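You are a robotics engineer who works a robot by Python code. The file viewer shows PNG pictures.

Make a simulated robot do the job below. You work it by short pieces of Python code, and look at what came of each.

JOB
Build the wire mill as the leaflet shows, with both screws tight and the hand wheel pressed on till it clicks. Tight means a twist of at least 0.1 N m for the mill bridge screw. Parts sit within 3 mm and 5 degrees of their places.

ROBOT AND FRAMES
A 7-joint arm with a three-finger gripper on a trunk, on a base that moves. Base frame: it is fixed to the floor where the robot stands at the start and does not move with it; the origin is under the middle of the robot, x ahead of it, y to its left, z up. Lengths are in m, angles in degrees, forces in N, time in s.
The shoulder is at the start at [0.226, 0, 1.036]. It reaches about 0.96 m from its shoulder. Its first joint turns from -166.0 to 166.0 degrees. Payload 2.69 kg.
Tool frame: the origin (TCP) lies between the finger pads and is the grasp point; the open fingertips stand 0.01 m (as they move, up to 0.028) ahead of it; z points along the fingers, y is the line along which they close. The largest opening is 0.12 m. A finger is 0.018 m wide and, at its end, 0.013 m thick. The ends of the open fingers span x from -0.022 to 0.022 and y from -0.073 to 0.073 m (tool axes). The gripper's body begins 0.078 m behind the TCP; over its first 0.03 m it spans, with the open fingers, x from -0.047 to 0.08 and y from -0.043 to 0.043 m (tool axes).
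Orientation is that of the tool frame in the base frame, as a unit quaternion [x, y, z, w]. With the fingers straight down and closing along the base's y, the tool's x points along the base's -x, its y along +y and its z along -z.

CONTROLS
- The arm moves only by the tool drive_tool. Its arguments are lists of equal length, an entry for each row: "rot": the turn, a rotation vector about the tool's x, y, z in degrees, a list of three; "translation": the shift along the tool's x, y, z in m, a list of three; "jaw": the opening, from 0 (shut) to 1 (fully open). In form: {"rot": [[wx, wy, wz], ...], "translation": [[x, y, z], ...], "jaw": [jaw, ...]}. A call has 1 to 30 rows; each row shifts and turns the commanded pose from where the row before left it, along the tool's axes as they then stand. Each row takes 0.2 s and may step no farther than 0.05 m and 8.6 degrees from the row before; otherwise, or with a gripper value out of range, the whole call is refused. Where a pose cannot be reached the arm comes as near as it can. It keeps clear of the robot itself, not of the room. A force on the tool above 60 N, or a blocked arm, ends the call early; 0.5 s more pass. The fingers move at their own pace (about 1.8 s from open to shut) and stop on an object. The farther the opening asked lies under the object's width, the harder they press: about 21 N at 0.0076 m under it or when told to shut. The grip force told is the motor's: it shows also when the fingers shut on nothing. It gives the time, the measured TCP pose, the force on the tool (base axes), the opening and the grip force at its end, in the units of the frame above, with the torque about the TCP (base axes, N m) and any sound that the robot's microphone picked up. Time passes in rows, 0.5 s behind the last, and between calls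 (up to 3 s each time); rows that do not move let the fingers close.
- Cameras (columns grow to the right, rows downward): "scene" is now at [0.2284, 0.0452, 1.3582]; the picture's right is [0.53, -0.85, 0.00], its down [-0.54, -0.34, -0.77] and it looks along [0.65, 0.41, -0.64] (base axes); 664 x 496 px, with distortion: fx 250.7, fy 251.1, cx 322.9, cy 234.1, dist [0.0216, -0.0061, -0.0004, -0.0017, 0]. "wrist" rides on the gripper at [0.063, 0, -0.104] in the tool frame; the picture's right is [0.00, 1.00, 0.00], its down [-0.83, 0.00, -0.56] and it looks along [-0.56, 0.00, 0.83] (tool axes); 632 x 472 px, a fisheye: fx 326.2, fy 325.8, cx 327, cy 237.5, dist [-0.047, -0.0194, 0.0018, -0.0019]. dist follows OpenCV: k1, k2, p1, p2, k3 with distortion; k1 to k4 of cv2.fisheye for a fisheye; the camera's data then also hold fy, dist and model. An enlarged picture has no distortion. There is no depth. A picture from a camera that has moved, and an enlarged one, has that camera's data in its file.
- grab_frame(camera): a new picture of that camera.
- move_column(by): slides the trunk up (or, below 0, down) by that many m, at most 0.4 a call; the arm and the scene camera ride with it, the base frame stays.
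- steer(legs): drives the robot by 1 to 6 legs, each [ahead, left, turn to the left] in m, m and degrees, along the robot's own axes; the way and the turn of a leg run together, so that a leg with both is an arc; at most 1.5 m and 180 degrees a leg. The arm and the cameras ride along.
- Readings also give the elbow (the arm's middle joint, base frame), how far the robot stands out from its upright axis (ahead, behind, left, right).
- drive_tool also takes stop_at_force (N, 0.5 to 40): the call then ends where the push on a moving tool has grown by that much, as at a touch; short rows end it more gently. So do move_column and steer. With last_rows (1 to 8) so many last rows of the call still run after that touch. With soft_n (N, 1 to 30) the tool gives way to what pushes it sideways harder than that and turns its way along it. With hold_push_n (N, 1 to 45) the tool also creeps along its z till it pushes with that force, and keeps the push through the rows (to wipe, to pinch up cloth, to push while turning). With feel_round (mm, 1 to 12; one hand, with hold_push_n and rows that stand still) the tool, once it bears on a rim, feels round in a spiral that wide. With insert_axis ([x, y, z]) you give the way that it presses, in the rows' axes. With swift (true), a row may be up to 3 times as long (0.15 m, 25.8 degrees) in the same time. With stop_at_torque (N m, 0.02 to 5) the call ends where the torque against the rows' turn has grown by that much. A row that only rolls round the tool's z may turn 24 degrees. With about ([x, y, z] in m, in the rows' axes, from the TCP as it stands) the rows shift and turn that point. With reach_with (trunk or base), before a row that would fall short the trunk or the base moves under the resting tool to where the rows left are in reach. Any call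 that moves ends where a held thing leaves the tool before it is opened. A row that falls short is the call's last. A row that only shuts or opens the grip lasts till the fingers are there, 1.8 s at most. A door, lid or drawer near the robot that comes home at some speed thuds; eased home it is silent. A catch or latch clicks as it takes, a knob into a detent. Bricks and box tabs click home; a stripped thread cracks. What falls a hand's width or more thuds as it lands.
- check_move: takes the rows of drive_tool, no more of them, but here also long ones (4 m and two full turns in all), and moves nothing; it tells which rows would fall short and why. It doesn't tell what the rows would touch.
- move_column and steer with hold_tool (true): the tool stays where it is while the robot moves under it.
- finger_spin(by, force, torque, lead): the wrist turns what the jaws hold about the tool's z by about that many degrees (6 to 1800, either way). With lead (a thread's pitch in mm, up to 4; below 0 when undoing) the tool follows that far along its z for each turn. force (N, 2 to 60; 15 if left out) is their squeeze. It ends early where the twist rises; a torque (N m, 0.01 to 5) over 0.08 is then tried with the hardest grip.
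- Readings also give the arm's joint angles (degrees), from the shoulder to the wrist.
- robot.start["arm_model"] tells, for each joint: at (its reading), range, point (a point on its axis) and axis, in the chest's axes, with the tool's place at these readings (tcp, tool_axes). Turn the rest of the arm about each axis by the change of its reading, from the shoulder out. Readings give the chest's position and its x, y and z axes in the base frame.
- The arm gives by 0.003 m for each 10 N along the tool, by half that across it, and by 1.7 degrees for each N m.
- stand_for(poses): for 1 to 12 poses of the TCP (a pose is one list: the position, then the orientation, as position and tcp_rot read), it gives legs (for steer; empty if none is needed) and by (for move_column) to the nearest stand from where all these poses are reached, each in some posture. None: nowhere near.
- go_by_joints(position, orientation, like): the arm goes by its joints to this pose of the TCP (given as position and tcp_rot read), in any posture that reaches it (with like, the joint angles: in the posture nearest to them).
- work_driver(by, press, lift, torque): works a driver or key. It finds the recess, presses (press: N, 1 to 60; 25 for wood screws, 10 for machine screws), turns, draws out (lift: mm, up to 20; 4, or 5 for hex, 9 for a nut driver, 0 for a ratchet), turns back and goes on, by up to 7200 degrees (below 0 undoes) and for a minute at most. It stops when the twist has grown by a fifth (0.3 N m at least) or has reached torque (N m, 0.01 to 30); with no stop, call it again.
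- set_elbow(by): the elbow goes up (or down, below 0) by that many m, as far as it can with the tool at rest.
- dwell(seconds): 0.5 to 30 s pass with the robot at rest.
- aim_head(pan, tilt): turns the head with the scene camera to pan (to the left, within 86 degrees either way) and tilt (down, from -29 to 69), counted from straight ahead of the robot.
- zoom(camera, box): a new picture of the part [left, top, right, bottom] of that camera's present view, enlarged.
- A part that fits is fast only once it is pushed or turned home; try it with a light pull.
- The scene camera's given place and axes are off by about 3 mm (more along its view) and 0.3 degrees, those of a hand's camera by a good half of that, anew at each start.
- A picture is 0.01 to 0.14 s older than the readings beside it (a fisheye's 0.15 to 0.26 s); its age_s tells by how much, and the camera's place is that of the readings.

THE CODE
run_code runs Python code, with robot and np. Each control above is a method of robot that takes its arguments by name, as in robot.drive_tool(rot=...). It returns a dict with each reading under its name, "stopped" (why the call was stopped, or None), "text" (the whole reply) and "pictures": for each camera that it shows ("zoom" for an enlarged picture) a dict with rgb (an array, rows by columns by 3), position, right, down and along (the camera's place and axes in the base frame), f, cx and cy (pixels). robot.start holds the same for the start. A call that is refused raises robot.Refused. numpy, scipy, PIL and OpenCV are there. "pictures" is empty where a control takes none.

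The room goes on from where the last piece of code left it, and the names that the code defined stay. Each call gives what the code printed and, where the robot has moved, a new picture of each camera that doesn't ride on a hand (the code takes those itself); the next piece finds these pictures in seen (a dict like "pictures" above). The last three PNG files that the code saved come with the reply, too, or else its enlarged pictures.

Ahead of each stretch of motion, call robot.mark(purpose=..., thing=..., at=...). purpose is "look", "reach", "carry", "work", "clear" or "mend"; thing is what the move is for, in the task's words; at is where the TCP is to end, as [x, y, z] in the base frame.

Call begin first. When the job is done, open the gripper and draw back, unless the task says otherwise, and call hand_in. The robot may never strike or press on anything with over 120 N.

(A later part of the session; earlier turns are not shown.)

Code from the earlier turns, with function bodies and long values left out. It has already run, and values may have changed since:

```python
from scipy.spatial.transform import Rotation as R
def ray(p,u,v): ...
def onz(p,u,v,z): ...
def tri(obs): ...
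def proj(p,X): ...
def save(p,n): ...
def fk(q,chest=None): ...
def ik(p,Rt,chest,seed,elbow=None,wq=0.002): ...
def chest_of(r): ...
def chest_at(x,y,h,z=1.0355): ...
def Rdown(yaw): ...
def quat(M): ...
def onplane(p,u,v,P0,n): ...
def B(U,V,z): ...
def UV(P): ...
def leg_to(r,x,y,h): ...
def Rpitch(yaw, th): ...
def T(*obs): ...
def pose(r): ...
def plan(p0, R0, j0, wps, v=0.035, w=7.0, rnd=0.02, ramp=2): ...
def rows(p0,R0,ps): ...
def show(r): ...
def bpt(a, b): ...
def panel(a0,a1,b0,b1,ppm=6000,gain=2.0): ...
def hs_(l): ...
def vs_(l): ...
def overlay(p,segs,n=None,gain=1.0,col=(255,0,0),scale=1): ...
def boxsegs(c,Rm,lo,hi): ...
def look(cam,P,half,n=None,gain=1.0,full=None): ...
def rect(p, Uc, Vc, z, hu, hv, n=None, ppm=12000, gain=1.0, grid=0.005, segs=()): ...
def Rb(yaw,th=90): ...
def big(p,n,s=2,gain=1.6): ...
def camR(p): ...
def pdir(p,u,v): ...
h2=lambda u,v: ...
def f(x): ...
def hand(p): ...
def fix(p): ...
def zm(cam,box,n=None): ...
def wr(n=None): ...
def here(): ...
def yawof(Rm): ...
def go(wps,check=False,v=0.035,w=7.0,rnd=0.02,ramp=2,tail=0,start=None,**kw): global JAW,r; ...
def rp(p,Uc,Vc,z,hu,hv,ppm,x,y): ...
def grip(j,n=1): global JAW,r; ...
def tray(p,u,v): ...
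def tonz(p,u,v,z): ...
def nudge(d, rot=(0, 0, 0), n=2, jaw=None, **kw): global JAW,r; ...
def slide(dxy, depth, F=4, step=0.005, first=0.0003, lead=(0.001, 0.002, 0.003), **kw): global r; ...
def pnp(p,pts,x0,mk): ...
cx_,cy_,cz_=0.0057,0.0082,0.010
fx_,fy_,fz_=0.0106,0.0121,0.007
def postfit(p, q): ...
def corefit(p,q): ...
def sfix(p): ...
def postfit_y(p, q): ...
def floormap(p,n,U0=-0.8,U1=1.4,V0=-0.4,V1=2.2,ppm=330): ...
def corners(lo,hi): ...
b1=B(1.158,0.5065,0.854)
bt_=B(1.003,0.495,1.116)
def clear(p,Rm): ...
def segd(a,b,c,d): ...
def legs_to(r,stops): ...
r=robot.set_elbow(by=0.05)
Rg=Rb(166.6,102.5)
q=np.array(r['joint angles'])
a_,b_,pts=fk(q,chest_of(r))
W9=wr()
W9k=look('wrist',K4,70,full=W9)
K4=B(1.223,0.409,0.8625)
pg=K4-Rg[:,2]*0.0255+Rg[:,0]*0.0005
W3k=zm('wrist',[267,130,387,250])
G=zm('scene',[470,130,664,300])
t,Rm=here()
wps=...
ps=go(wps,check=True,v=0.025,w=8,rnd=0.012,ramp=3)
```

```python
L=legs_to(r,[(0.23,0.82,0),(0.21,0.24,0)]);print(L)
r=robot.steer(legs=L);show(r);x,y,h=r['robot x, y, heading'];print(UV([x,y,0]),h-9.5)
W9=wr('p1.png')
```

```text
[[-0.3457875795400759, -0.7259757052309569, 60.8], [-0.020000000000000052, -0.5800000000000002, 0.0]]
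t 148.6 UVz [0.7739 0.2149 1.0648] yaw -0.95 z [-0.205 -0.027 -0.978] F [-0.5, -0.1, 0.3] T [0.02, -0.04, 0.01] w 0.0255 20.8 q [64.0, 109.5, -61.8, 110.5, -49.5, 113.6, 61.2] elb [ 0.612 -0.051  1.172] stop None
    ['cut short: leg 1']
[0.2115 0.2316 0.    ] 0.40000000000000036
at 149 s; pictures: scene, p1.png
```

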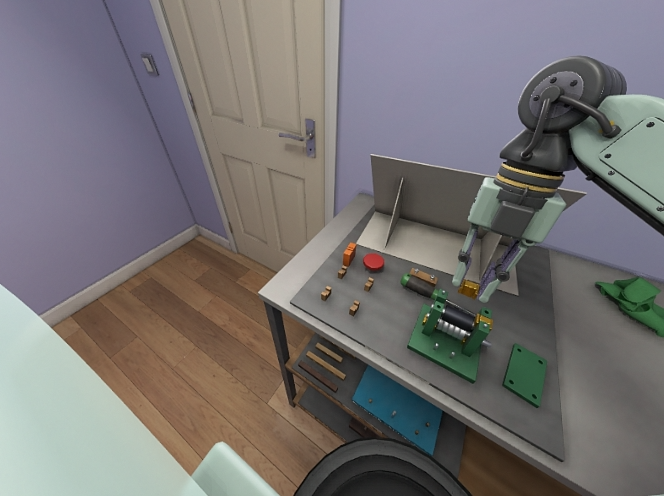

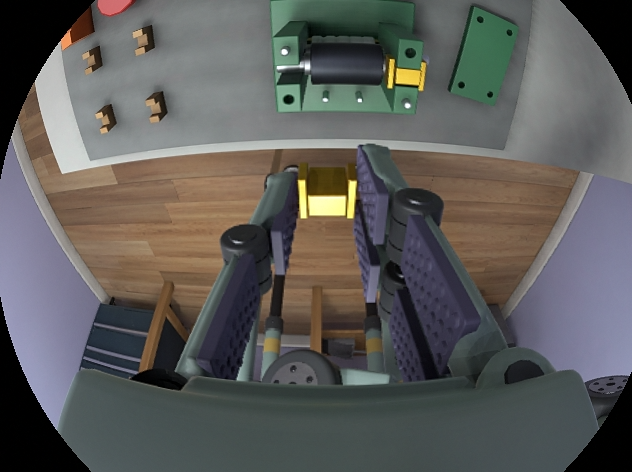

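```python
pts=[((cx_,-cy_,-cz_),h2(438,712)),((cx_,cy_,-cz_),h2(846,714)),((-cx_,cy_,-cz_),h2(833,927)),((-cx_,-cy_,-cz_),h2(445,925)),((cx_,-cy_,cz_),h2(453,423)),((cx_,cy_,cz_),h2(824,426)),
((fx_,-fy_,-fz_),h2(340,556)),((fx_,fy_,-fz_),h2(943,559)),((-fx_,fy_,-fz_),h2(910,951)),((-fx_,-fy_,-fz_),h2(364,949)),((fx_,-fy_,fz_),h2(353,374)),((fx_,fy_,fz_),h2(925,378))]
Ry=lambda a:R.from_euler('y',a,degrees=True).as_matrix()
x,e=pnp(W3k,pts,[0,0,0.026,12],lambda x:(W3k['tcp']+W3k['Rt']@x[:3],W3k['Rt']@Ry(x[3])));print(x,e)
kb=x[:3].copy();Rg=Rb(-0.3,90+x[3])
tp=B(0.799,0.2403,0.973)-Rg@kb;print(UV(tp),(Rg@Ry(x[3]))[:,2])
go([(tp+[0,0,0.03],Rg,0),(tp,Rg,0)],v=0.022,rnd=0.008)
W4k=zm('wrist',[257,110,397,250]);big(W4k,'p1.png',gain=1.2)
```

```text
[ 0.0004 -0.      0.0247 12.2017] 2.1932081690173835
[0.8038 0.2403 0.9972] [-0. -0. -1.]
t 150.2 UVz [0.8025 0.2405 0.9987] yaw -0.38 z [-0.211 -0.033 -0.977] F [0.0, -0.4, -1.2] T [0.01, 0.0, 0.01] w 0.0255 20.5 q [60.3, 108.9, -72.3, 112.2, -55.0, 104.8, 59.5] elb [ 0.632 -0.039  1.163] stop None
    ["joints allow a turn about the tool's z of: [120.0, -230.0]"]
   cam-tcp [0.8038 0.2401 0.9968] err mm [-0.0646 -0.1572 -0.3673] rot err [-0.    0.07 -0.16]
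at 150 s; pictures: scene, p1.png
```

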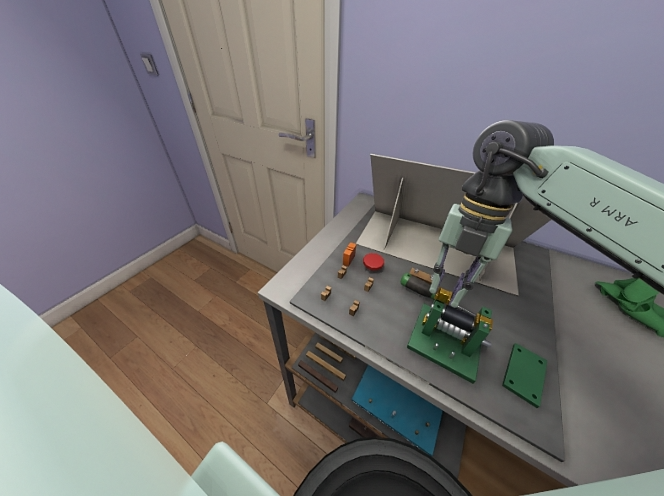

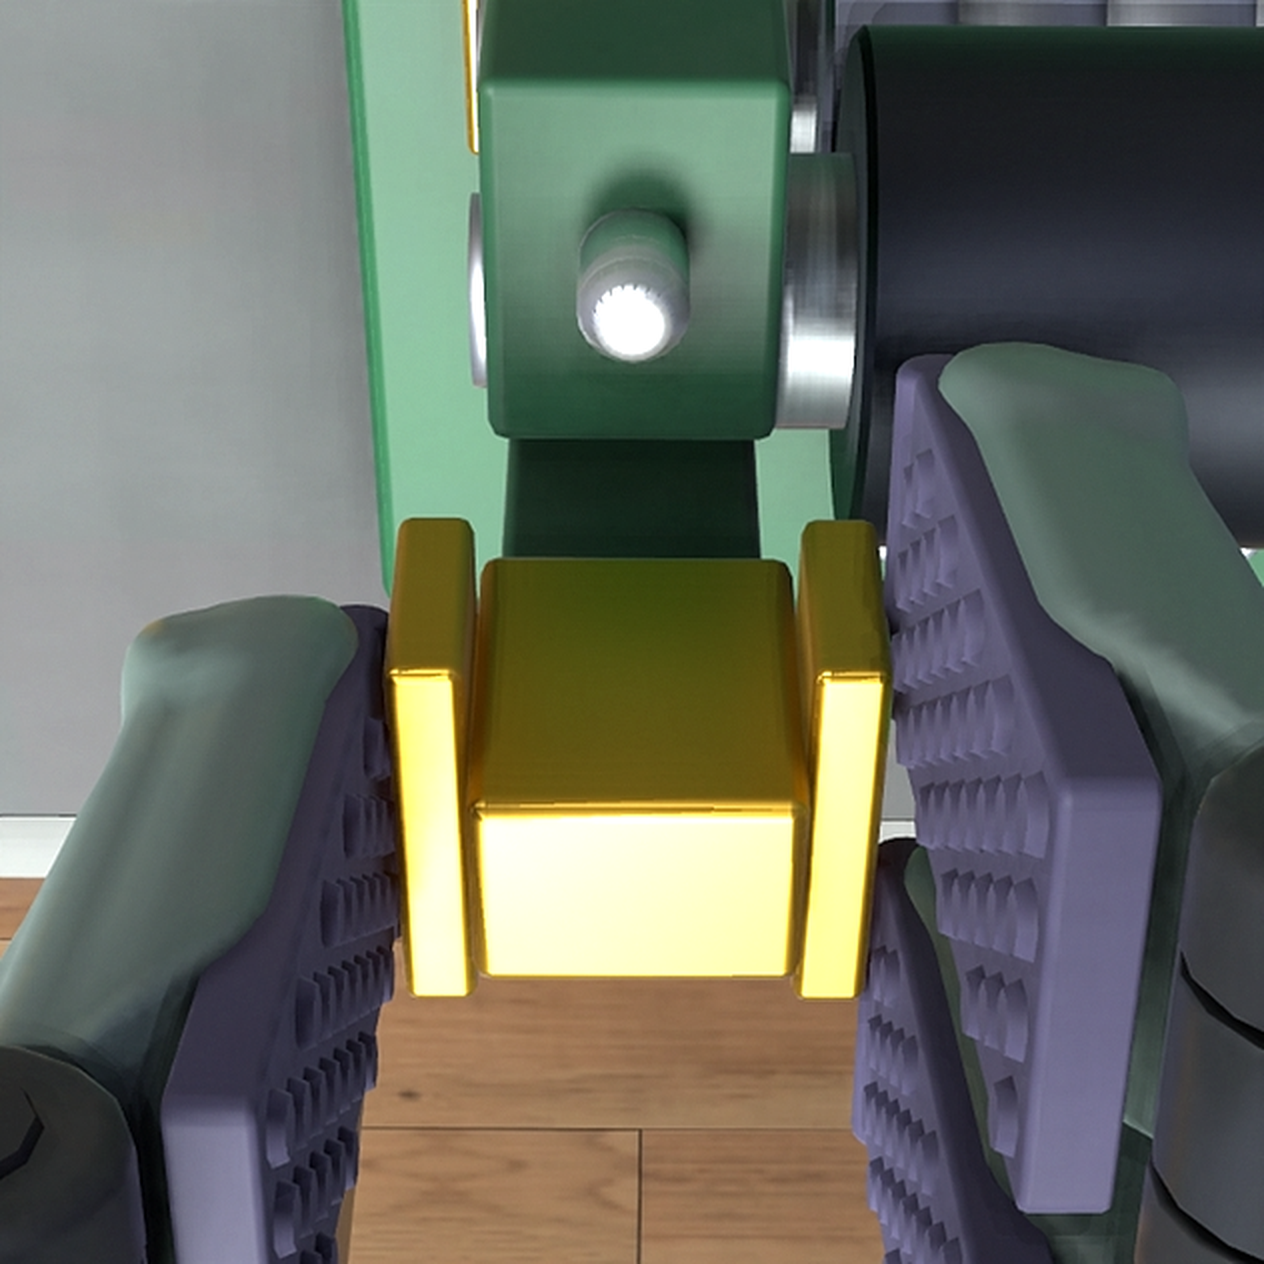

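```python
for z in (0.953,0.9545,0.956):
    X=np.array([UV(onz(W4k,*h2(*q),z)) for q in [(479,78),(790,80),(776,439),(489,436)]]);print(z,X[:,:2].round(4).tolist(),'w',X[0,1]-X[1,1],X[3,1]-X[2,1],'l',X[0,0]-X[3,0])
print('block',UV(W4k['tcp']+W4k['Rt']@kb))
a=zm('wrist',[280,90,520,240]);big(a,'p2.png',gain=1.2)
G=sfix(look('scene',B(0.80,0.24,0.96),30));big(G,'p1.png',gain=1.3)
```

```text
0.953 [[0.8265, 0.2481], [0.8264, 0.2326], [0.8062, 0.2326], [0.8064, 0.2484]] w 0.015495607582023119 0.015835930794886655 l 0.02015256264384857
0.9545 [[0.8272, 0.248], [0.8271, 0.2327], [0.8071, 0.2326], [0.8073, 0.2483]] w 0.01532021318875737 0.01565668429171696 l 0.01992445629313233
0.956 [[0.8279, 0.2479], [0.8278, 0.2328], [0.808, 0.2327], [0.8082, 0.2482]] w 0.015144818795491566 0.015477437788547238 l 0.01969634994241609
block [0.7989 0.2402 0.9726]
at 150 s; pictures: p2.png, p1.png
```

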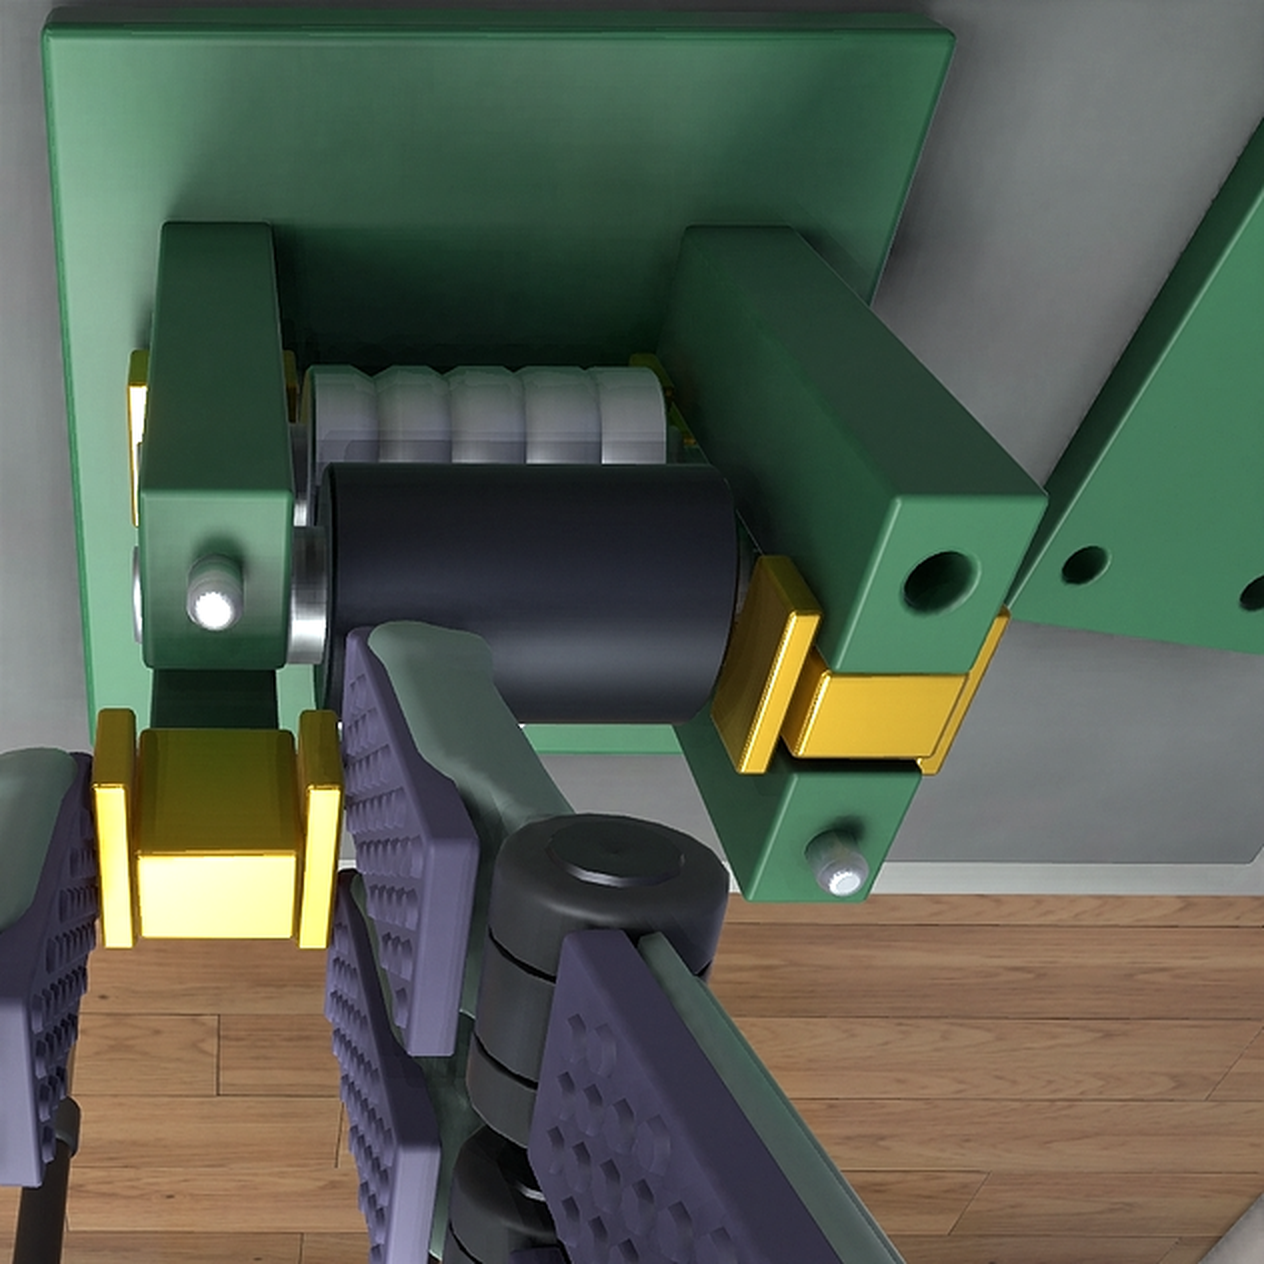

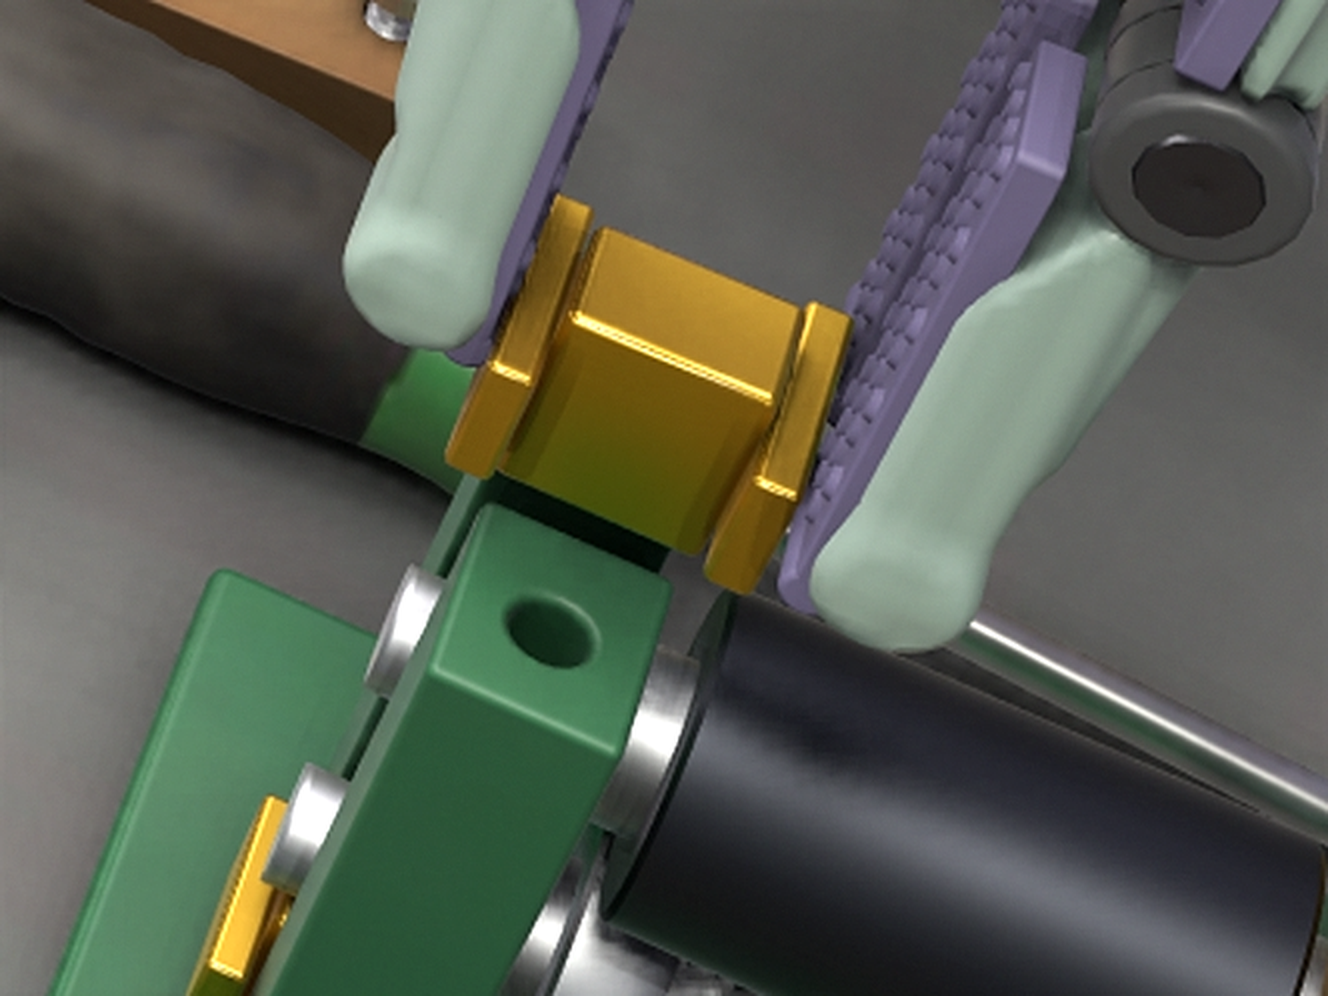

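```python
for z in (0.953,0.9545):
    X=np.array([UV(onz(a,*h2(*q),z)) for q in [(895,494),(1048,495),(746,901),(864,901),(140,488),(293,490)]]);print(z,X[:2,0].mean()-X[2:4,0].mean(),X[4:,1].mean()-X[:2,1].mean(),X[:4].mean(0))
for zp in (0.953,0.9545):
    wf=UV(onz(W4k,*h2(632,437.5),zp));wb=UV(onz(W4k,*h2(637,559),0.9626))
    sp=UV(onz(G,*h2(579,541),zp));sb=UV(onz(G,*h2(600,513),0.9626))
    print(zp,'far gap',(wf-wb)[0]*1000,'near gap',(sb-sp)[0]*1000,'dV',(wf-wb)[1]*1000,(sp-sb)[1]*1000)
```

```text
0.953 0.053287915452739254 0.07534730798891459 [0.7992 0.165  0.953 ]
0.9545 0.05268475087530944 0.07449445370108032 [0.8002 0.1658 0.9545]
0.953 far gap 1.4774125414576122 near gap -4.746427236900441 dV 0.28422482877238364 0.013226176409281143
0.9545 far gap 2.386509024419947 near gap -3.4058561676042487 dV 0.27878051155694195 0.14415332671163794
at 150 s; pictures: none, as the robot has not moved
```

```python
def wn(d,**kw):
    # small step in bench axes
    t,Rm=here();nudge(Rm.T@B(*d),**kw)
wn([0.0023,0.0002,-0.004],n=2,stop_at_force=4)
W4k=zm('wrist',[257,110,397,250]);big(W4k,'p2.png',gain=1.2)
G=sfix(look('scene',B(0.80,0.24,0.96),30));big(G,'p1.png',gain=1.3)
```

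```text
t 150.9 UVz [0.806  0.2386 0.9937] yaw -0.38 z [-0.209 -0.033 -0.977] F [-0.1, 0.2, -0.1] T [0.02, 0.0, -0.01] w 0.0255 21.2 q [60.1, 108.6, -72.8, 112.2, -55.5, 104.4, 59.4] elb [ 0.637 -0.04   1.16 ] stop None
    ["joints allow a turn about the tool's z of: [120.0, -230.0]"]
   cam-tcp [0.8048 0.2388 0.992 ] -0.41 [-0.2088 -0.0328 -0.9774]
at 151 s; pictures: scene, p2.png, p1.png
```

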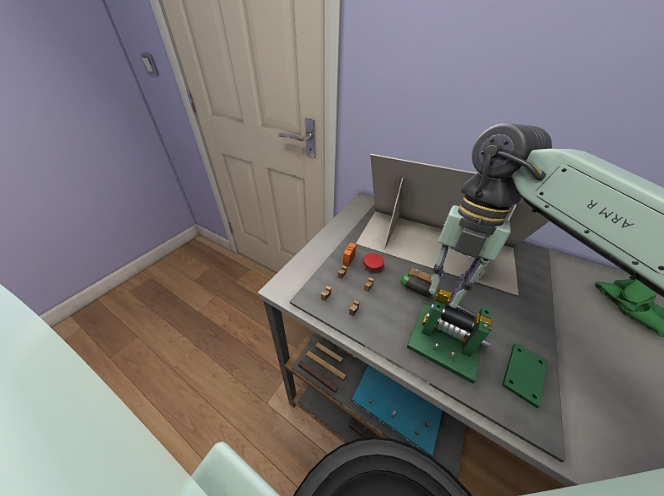

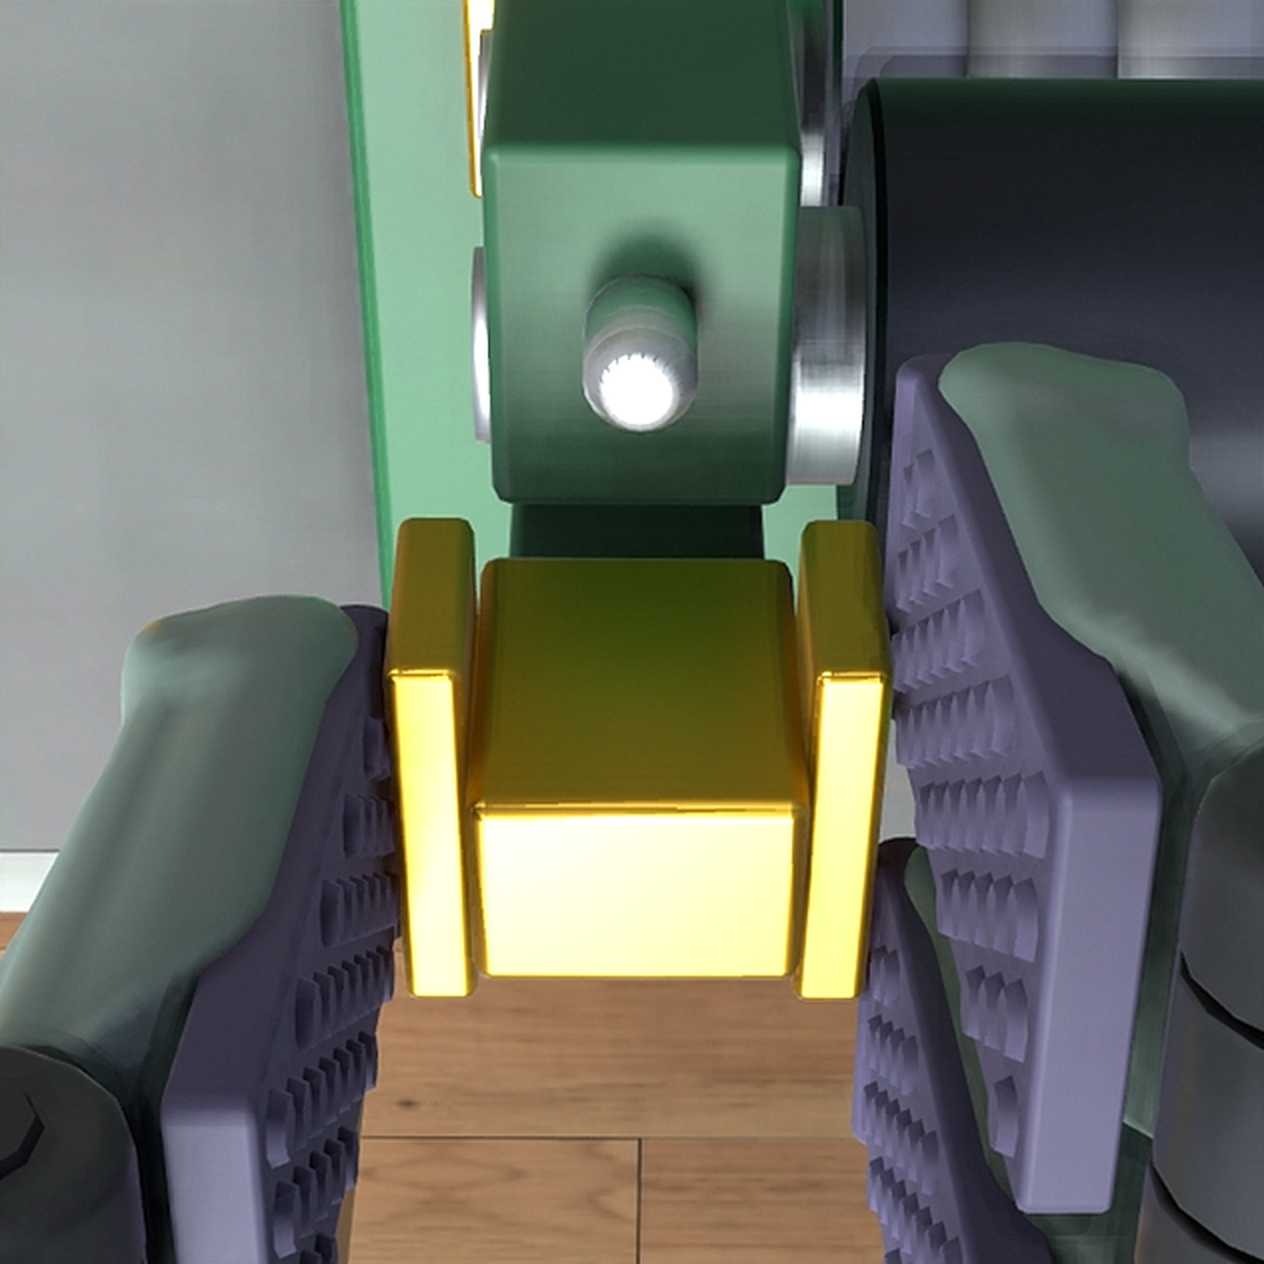

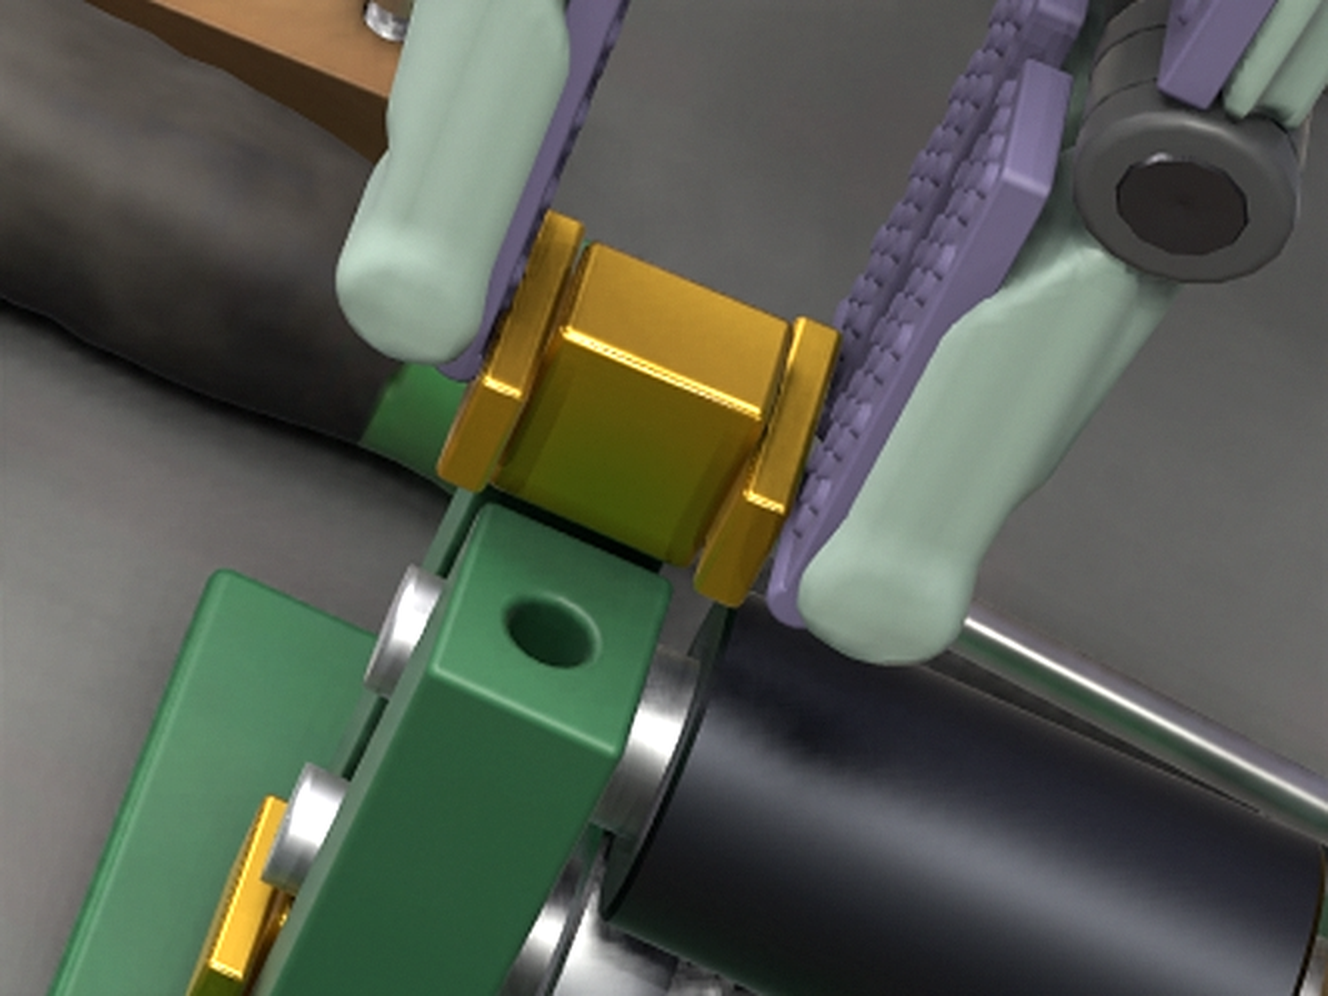

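```python
slide([0.0009,0.0001],0.026,first=0.0003,F=4,step=0.004)
W5k=zm('wrist',[257,110,397,250],'p1.png')
G=sfix(look('scene',B(0.80,0.23,0.94),50,'p2.png',gain=1.3))
```

```text
t 152.3 UVz [0.806  0.2418 0.9919] yaw -0.38 z [-0.209 -0.033 -0.977] F [-0.6, -0.5, -0.7] T [0.01, 0.03, 0.01] w 0.0255 20.8 q [59.9, 108.6, -73.0, 112.2, -55.6, 104.3, 59.4] elb [ 0.636 -0.04   1.158] stop stopped in row 4: the force on the tool changed by as much as was asked; the commanded pose now lies on the row's line, as far along as the tool got
    ["joints allow a turn about the tool's z of: [120.0, -230.0]", "stopped in row 4: the force on the tool changed by as much as was asked; the commanded pose now lies on the row's line, as far along as the tool got"]
   cam-tcp [0.807  0.24   0.9908] -0.33 [-0.2087 -0.0334 -0.9774]
at 152 s; pictures: scene, p1.png, p2.png
```

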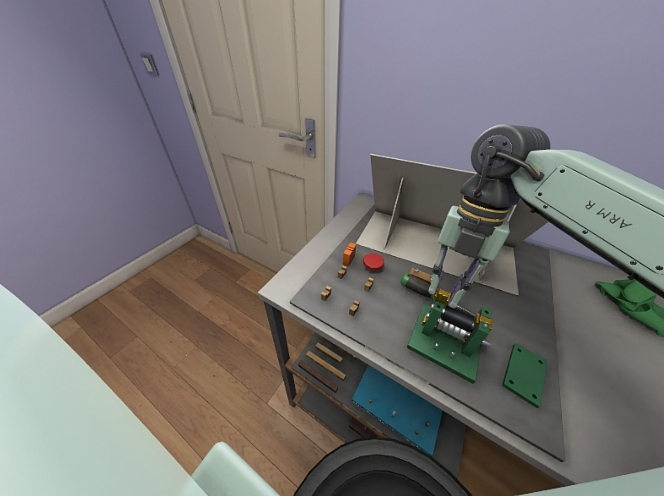

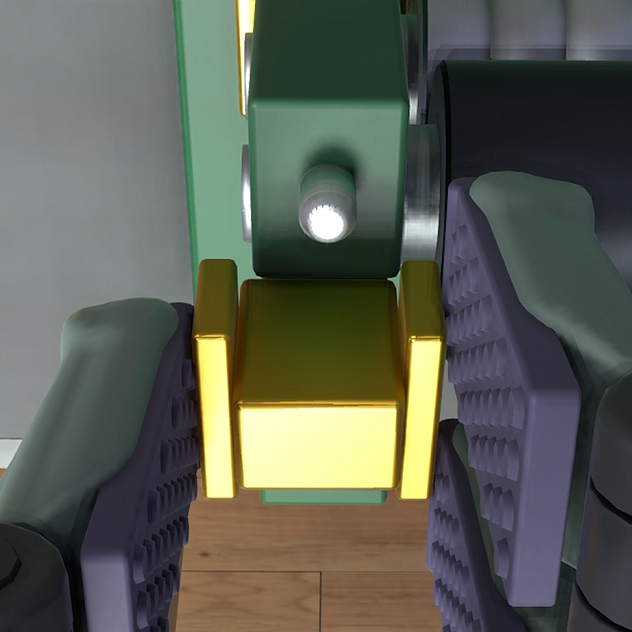

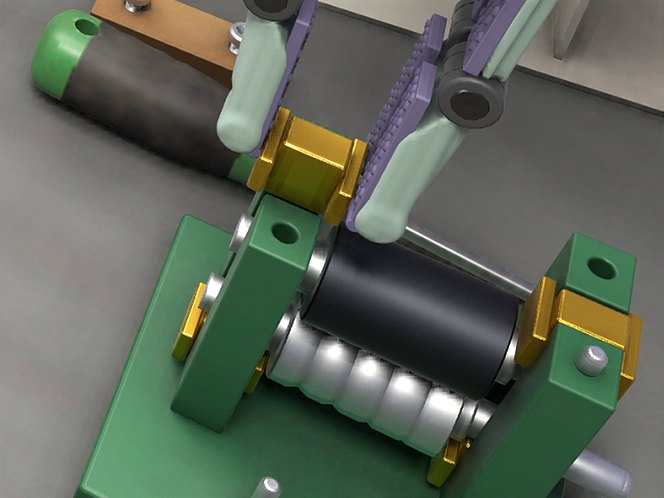

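```python
wn([-0.001,-0.0008,0],n=1)
W5k=zm('wrist',[257,110,397,250],'p1.png')
G=sfix(look('scene',B(0.80,0.24,0.96),30,'p2.png',gain=1.3))
```

```text
t 152.7 UVz [0.8053 0.2387 0.9927] yaw -0.38 z [-0.209 -0.033 -0.977] F [-0.3, -0.6, -1.0] T [-0.03, -0.07, 0.04] w 0.0255 21.1 q [60.2, 108.6, -72.9, 112.2, -55.6, 104.4, 59.3] elb [ 0.636 -0.039  1.158] stop None
    ["joints allow a turn about the tool's z of: [120.0, -230.0]"]
   cam-tcp [0.8058 0.2384 0.9917] -0.42 [-0.2083 -0.0345 -0.9775]
at 153 s; pictures: scene, p1.png, p2.png
```

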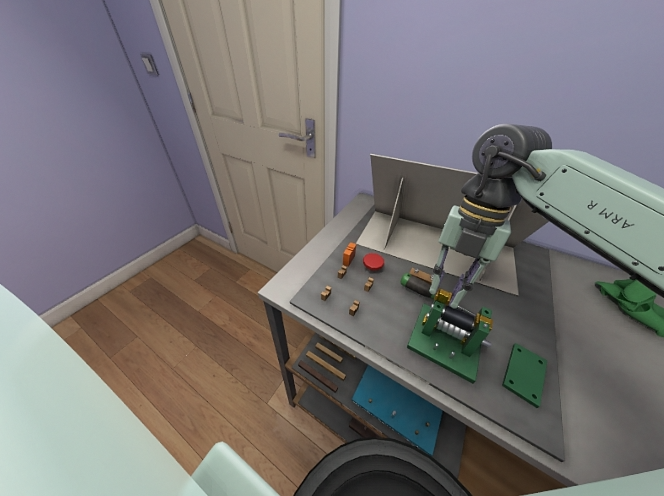

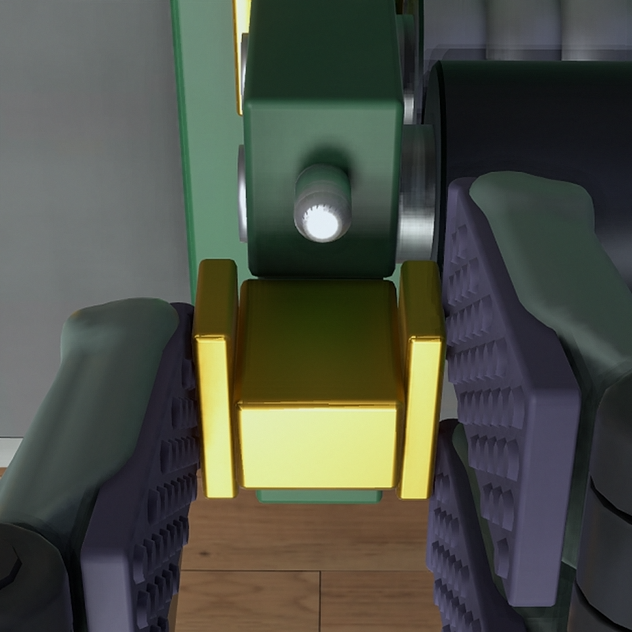

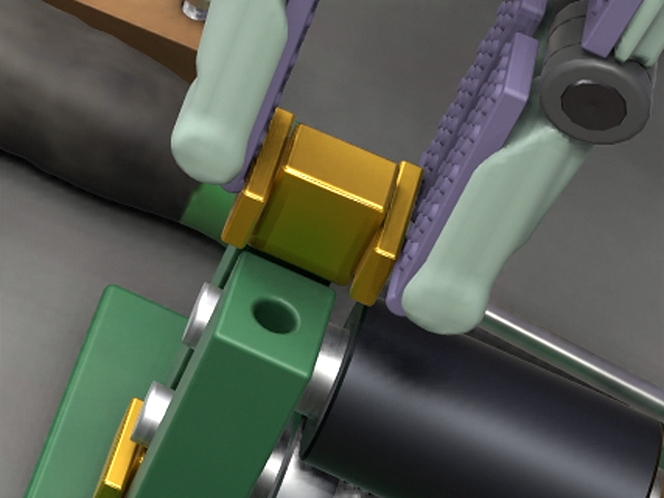

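```python
wn([-0.0009,-0.0002,0],n=1)
W5k=zm('wrist',[257,110,397,250],'p2.png')
col=W5k['rgb'][255:300,300:340].astype(float).mean(1);print(col.round(0)[8:30].tolist())
```

```text
t 153.0 UVz [0.8054 0.2388 0.9926] yaw -0.39 z [-0.209 -0.035 -0.977] F [0.2, 0.0, -1.0] T [0.01, -0.02, 0.0] w 0.0255 21.3 q [60.1, 108.6, -72.9, 112.2, -55.6, 104.4, 59.3] elb [ 0.636 -0.039  1.158] stop None
    ["joints allow a turn about the tool's z of: [120.0, -230.0]"]
   cam-tcp [0.8058 0.2385 0.9915] -0.43 [-0.2085 -0.0348 -0.9774]
[[19.0, 31.0, 21.0], [18.0, 29.0, 19.0], [17.0, 27.0, 18.0], [16.0, 27.0, 17.0], [15.0, 25.0, 16.0], [12.0, 21.0, 12.0], [10.0, 18.0, 10.0], [12.0, 20.0, 12.0], [11.0, 19.0, 12.0], [9.0, 18.0, 11.0], [9.0, 18.0, 12.0], [9.0, 18.0, 11.0], [9.0, 18.0, 11.0], [9.0, 18.0, 12.0], [9.0, 17.0, 10.0], [9.0, 17.0, 8.0], [22.0, 29.0, 15.0], [21.0, 28.0, 8.0], [23.0, 30.0, 4.0], [28.0, 36.0, 6.0], [29.0, 38.0, 6.0], [30.0, 39.0, 6.0]]
at 153 s; pictures: scene, p2.png
```

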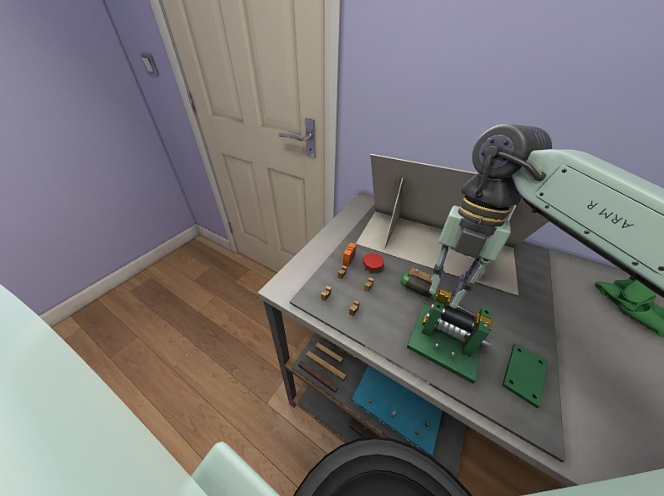

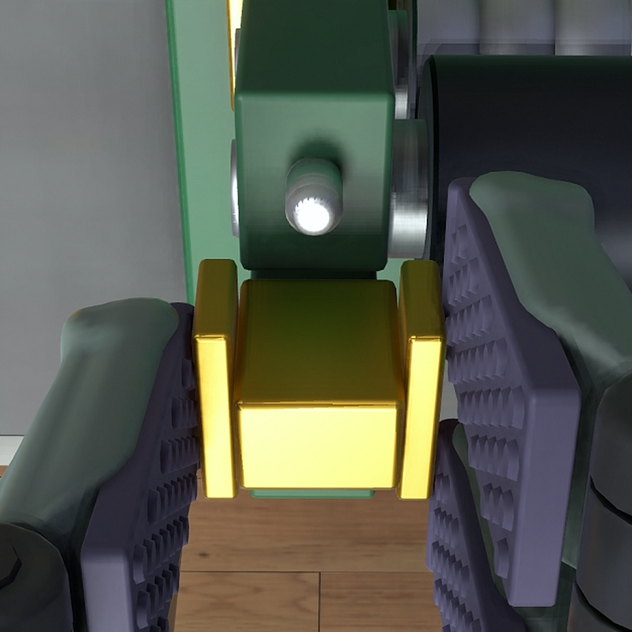

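```python
slide([0.0,0.0],0.024,first=0.001,F=4,step=0.004,lead=(0.002,0.002,0.003))
W5k=zm('wrist',[257,110,397,250],'p1.png')
G=sfix(look('scene',B(0.80,0.23,0.94),50,'p2.png',gain=1.3))
```

```text
t 155.0 UVz [0.8052 0.2399 0.9795] yaw -0.5 z [-0.205 -0.032 -0.978] F [3.1, 1.1, -1.5] T [-0.01, -0.09, 0.06] w 0.0255 21.0 q [60.4, 107.8, -73.9, 113.4, -56.7, 103.2, 59.5] elb [ 0.637 -0.041  1.154] stop stopped in row 7: the force on the tool changed by as much as was asked; the commanded pose now lies on the row's line, as far along as the tool got
    ["joints allow a turn about the tool's z of: [120.0, -230.0]", "stopped in row 7: the force on the tool changed by as much as was asked; the commanded pose now lies on the row's line, as far along as the tool got"]
   cam-tcp [0.8045 0.2391 0.9792] -0.34 [-0.2063 -0.0326 -0.9779]
at 155 s; pictures: scene, p1.png, p2.png
```

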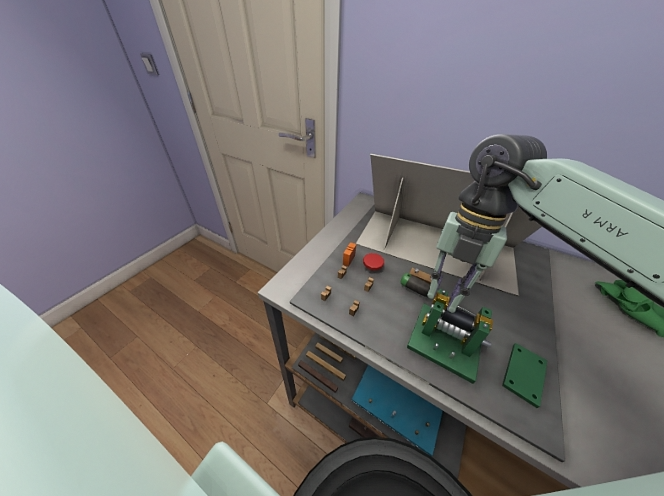

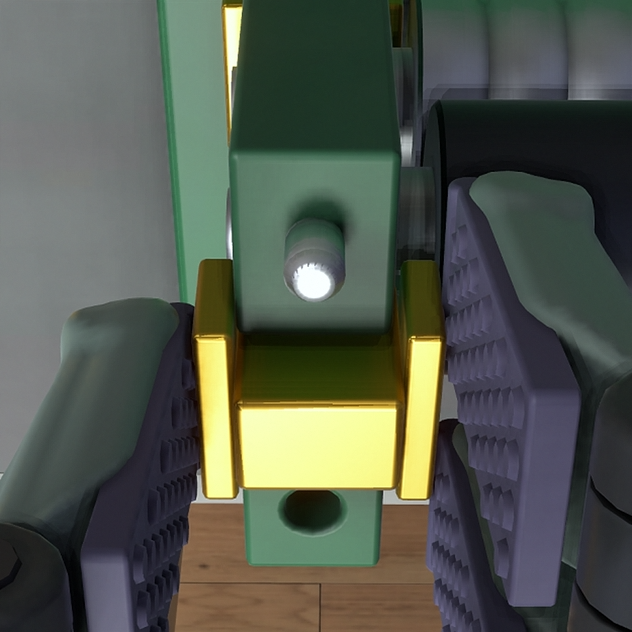

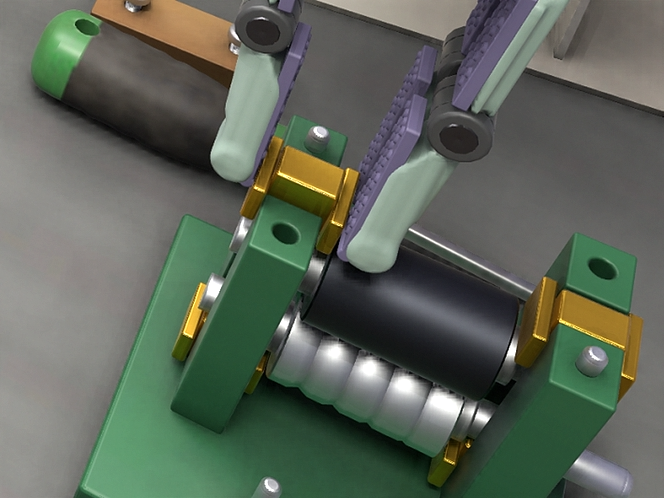

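```python
slide([0.0008,-0.0002],0.014,first=0.001,F=5,step=0.004,lead=(0.002,0.003))
W5k=zm('wrist',[257,110,397,250],'p1.png')
G=sfix(look('scene',B(0.80,0.23,0.94),50,'p2.png',gain=1.3))
```

```text
t 156.6 UVz [0.8057 0.2395 0.9698] yaw -0.29 z [-0.209 -0.037 -0.977] F [0.3, 1.0, 1.1] T [0.0, -0.03, -0.03] w 0.0255 21.1 q [60.3, 107.1, -75.1, 114.0, -57.7, 102.4, 59.5] elb [ 0.636 -0.045  1.151] stop stopped in row 5: the force on the tool changed by as much as was asked; the commanded pose now lies on the row's line, as far along as the tool got
    ["joints allow a turn about the tool's z of: [120.0, -230.0]", "stopped in row 5: the force on the tool changed by as much as was asked; the commanded pose now lies on the row's line, as far along as the tool got"]
   cam-tcp [0.8053 0.2377 0.9684] -0.47 [-0.2073 -0.0337 -0.9777]
at 157 s; pictures: scene, p1.png, p2.png
```

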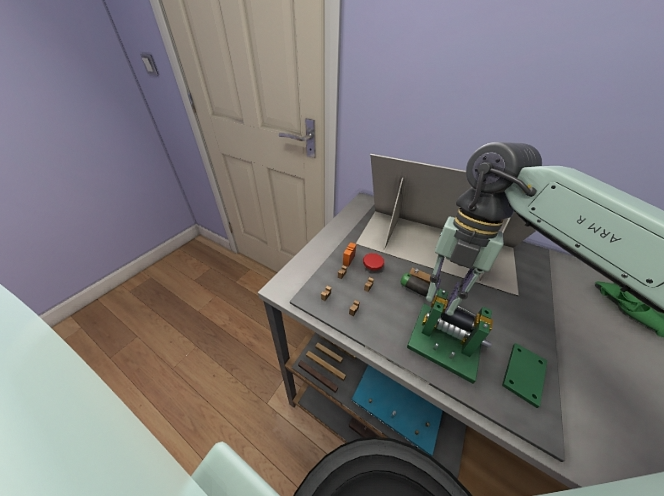

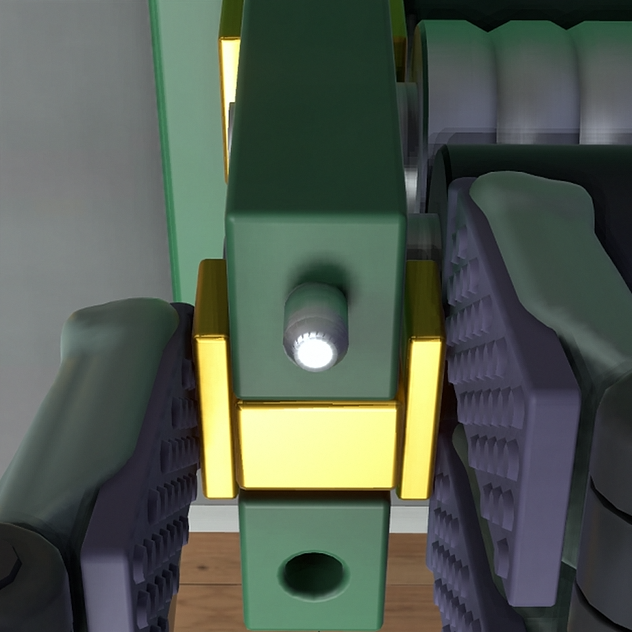

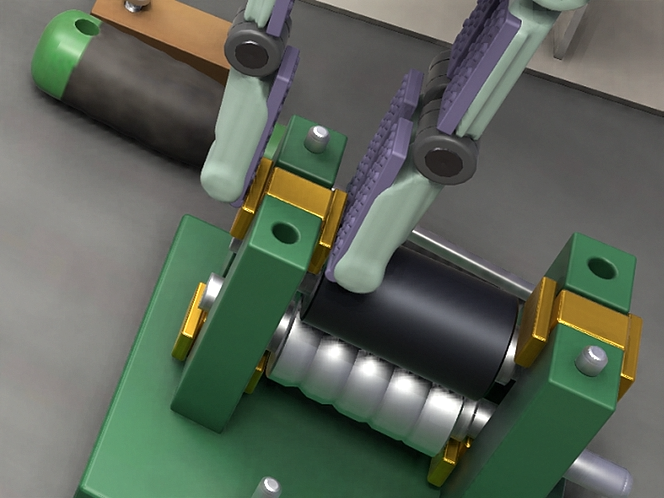

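```python
t,Rm=here();u_=UV(t)
robot.mark(purpose='clear',thing='second upper bearing block',at=B(u_[0],u_[1],1.01).tolist())
nudge([0,0,-0.0005],n=1,jaw=0.3)
robot.mark(purpose='reach',thing='bridge',at=B(0.805,0.062,0.8825).tolist())
Ra=Rb(-8.5)
wps=[(B(u_[0]+0.004,u_[1],1.015),Rm,0.3),(B(0.806,0.12,1.025),Rb(-6,94),0.5),(B(0.805,0.065,0.99),Ra,0.55),(B(0.805,0.062,0.925),Ra,0.55)]
go(wps,v=0.035,w=8,rnd=0.008)
W2=wr('p1.png')
W2k=look('wrist',B(0.815,0.062,0.861),115,full=W2)
rect(W2k,0.805,0.062,0.861,0.062,0.045,'p2.png',ppm=9000,gain=1.2)
G=sfix(look('scene',B(0.80,0.2,0.92),50,'p3.png',gain=1.3))
```

```text
t 157.2 UVz [0.8056 0.2395 0.9697] yaw -0.29 z [-0.209 -0.037 -0.977] F [-0.3, 0.6, -0.2] T [0.02, 0.04, -0.02] w 0.0355 0.0 q [60.3, 107.1, -75.1, 114.1, -57.7, 102.4, 59.6] elb [ 0.636 -0.045  1.151] stop None
    ["joints allow a turn about the tool's z of: [120.0, -230.0]"]
   cam-tcp [0.8053 0.2377 0.9683] -0.47 [-0.2076 -0.0338 -0.9776]
t 159.9 UVz [0.8064 0.0629 0.9253] yaw -8.35 z [-0.006  0.002 -1.   ] F [0.6, 0.1, 0.3] T [0.02, -0.02, 0.0] w 0.0654 0.1 q [86.1, 100.4, -76.0, 118.6, -73.8, 97.2, 43.5] elb [ 0.496 -0.115  1.106] stop None
    ["joints allow a turn about the tool's z of: [100.0, -220.0]"]
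   cam-tcp [0.8055 0.065  0.926 ] err mm [0.4939 3.0122 0.9685] rot err [0.14 0.22 0.23]
at 160 s; pictures: scene, p1.png, p2.png, p3.png
```

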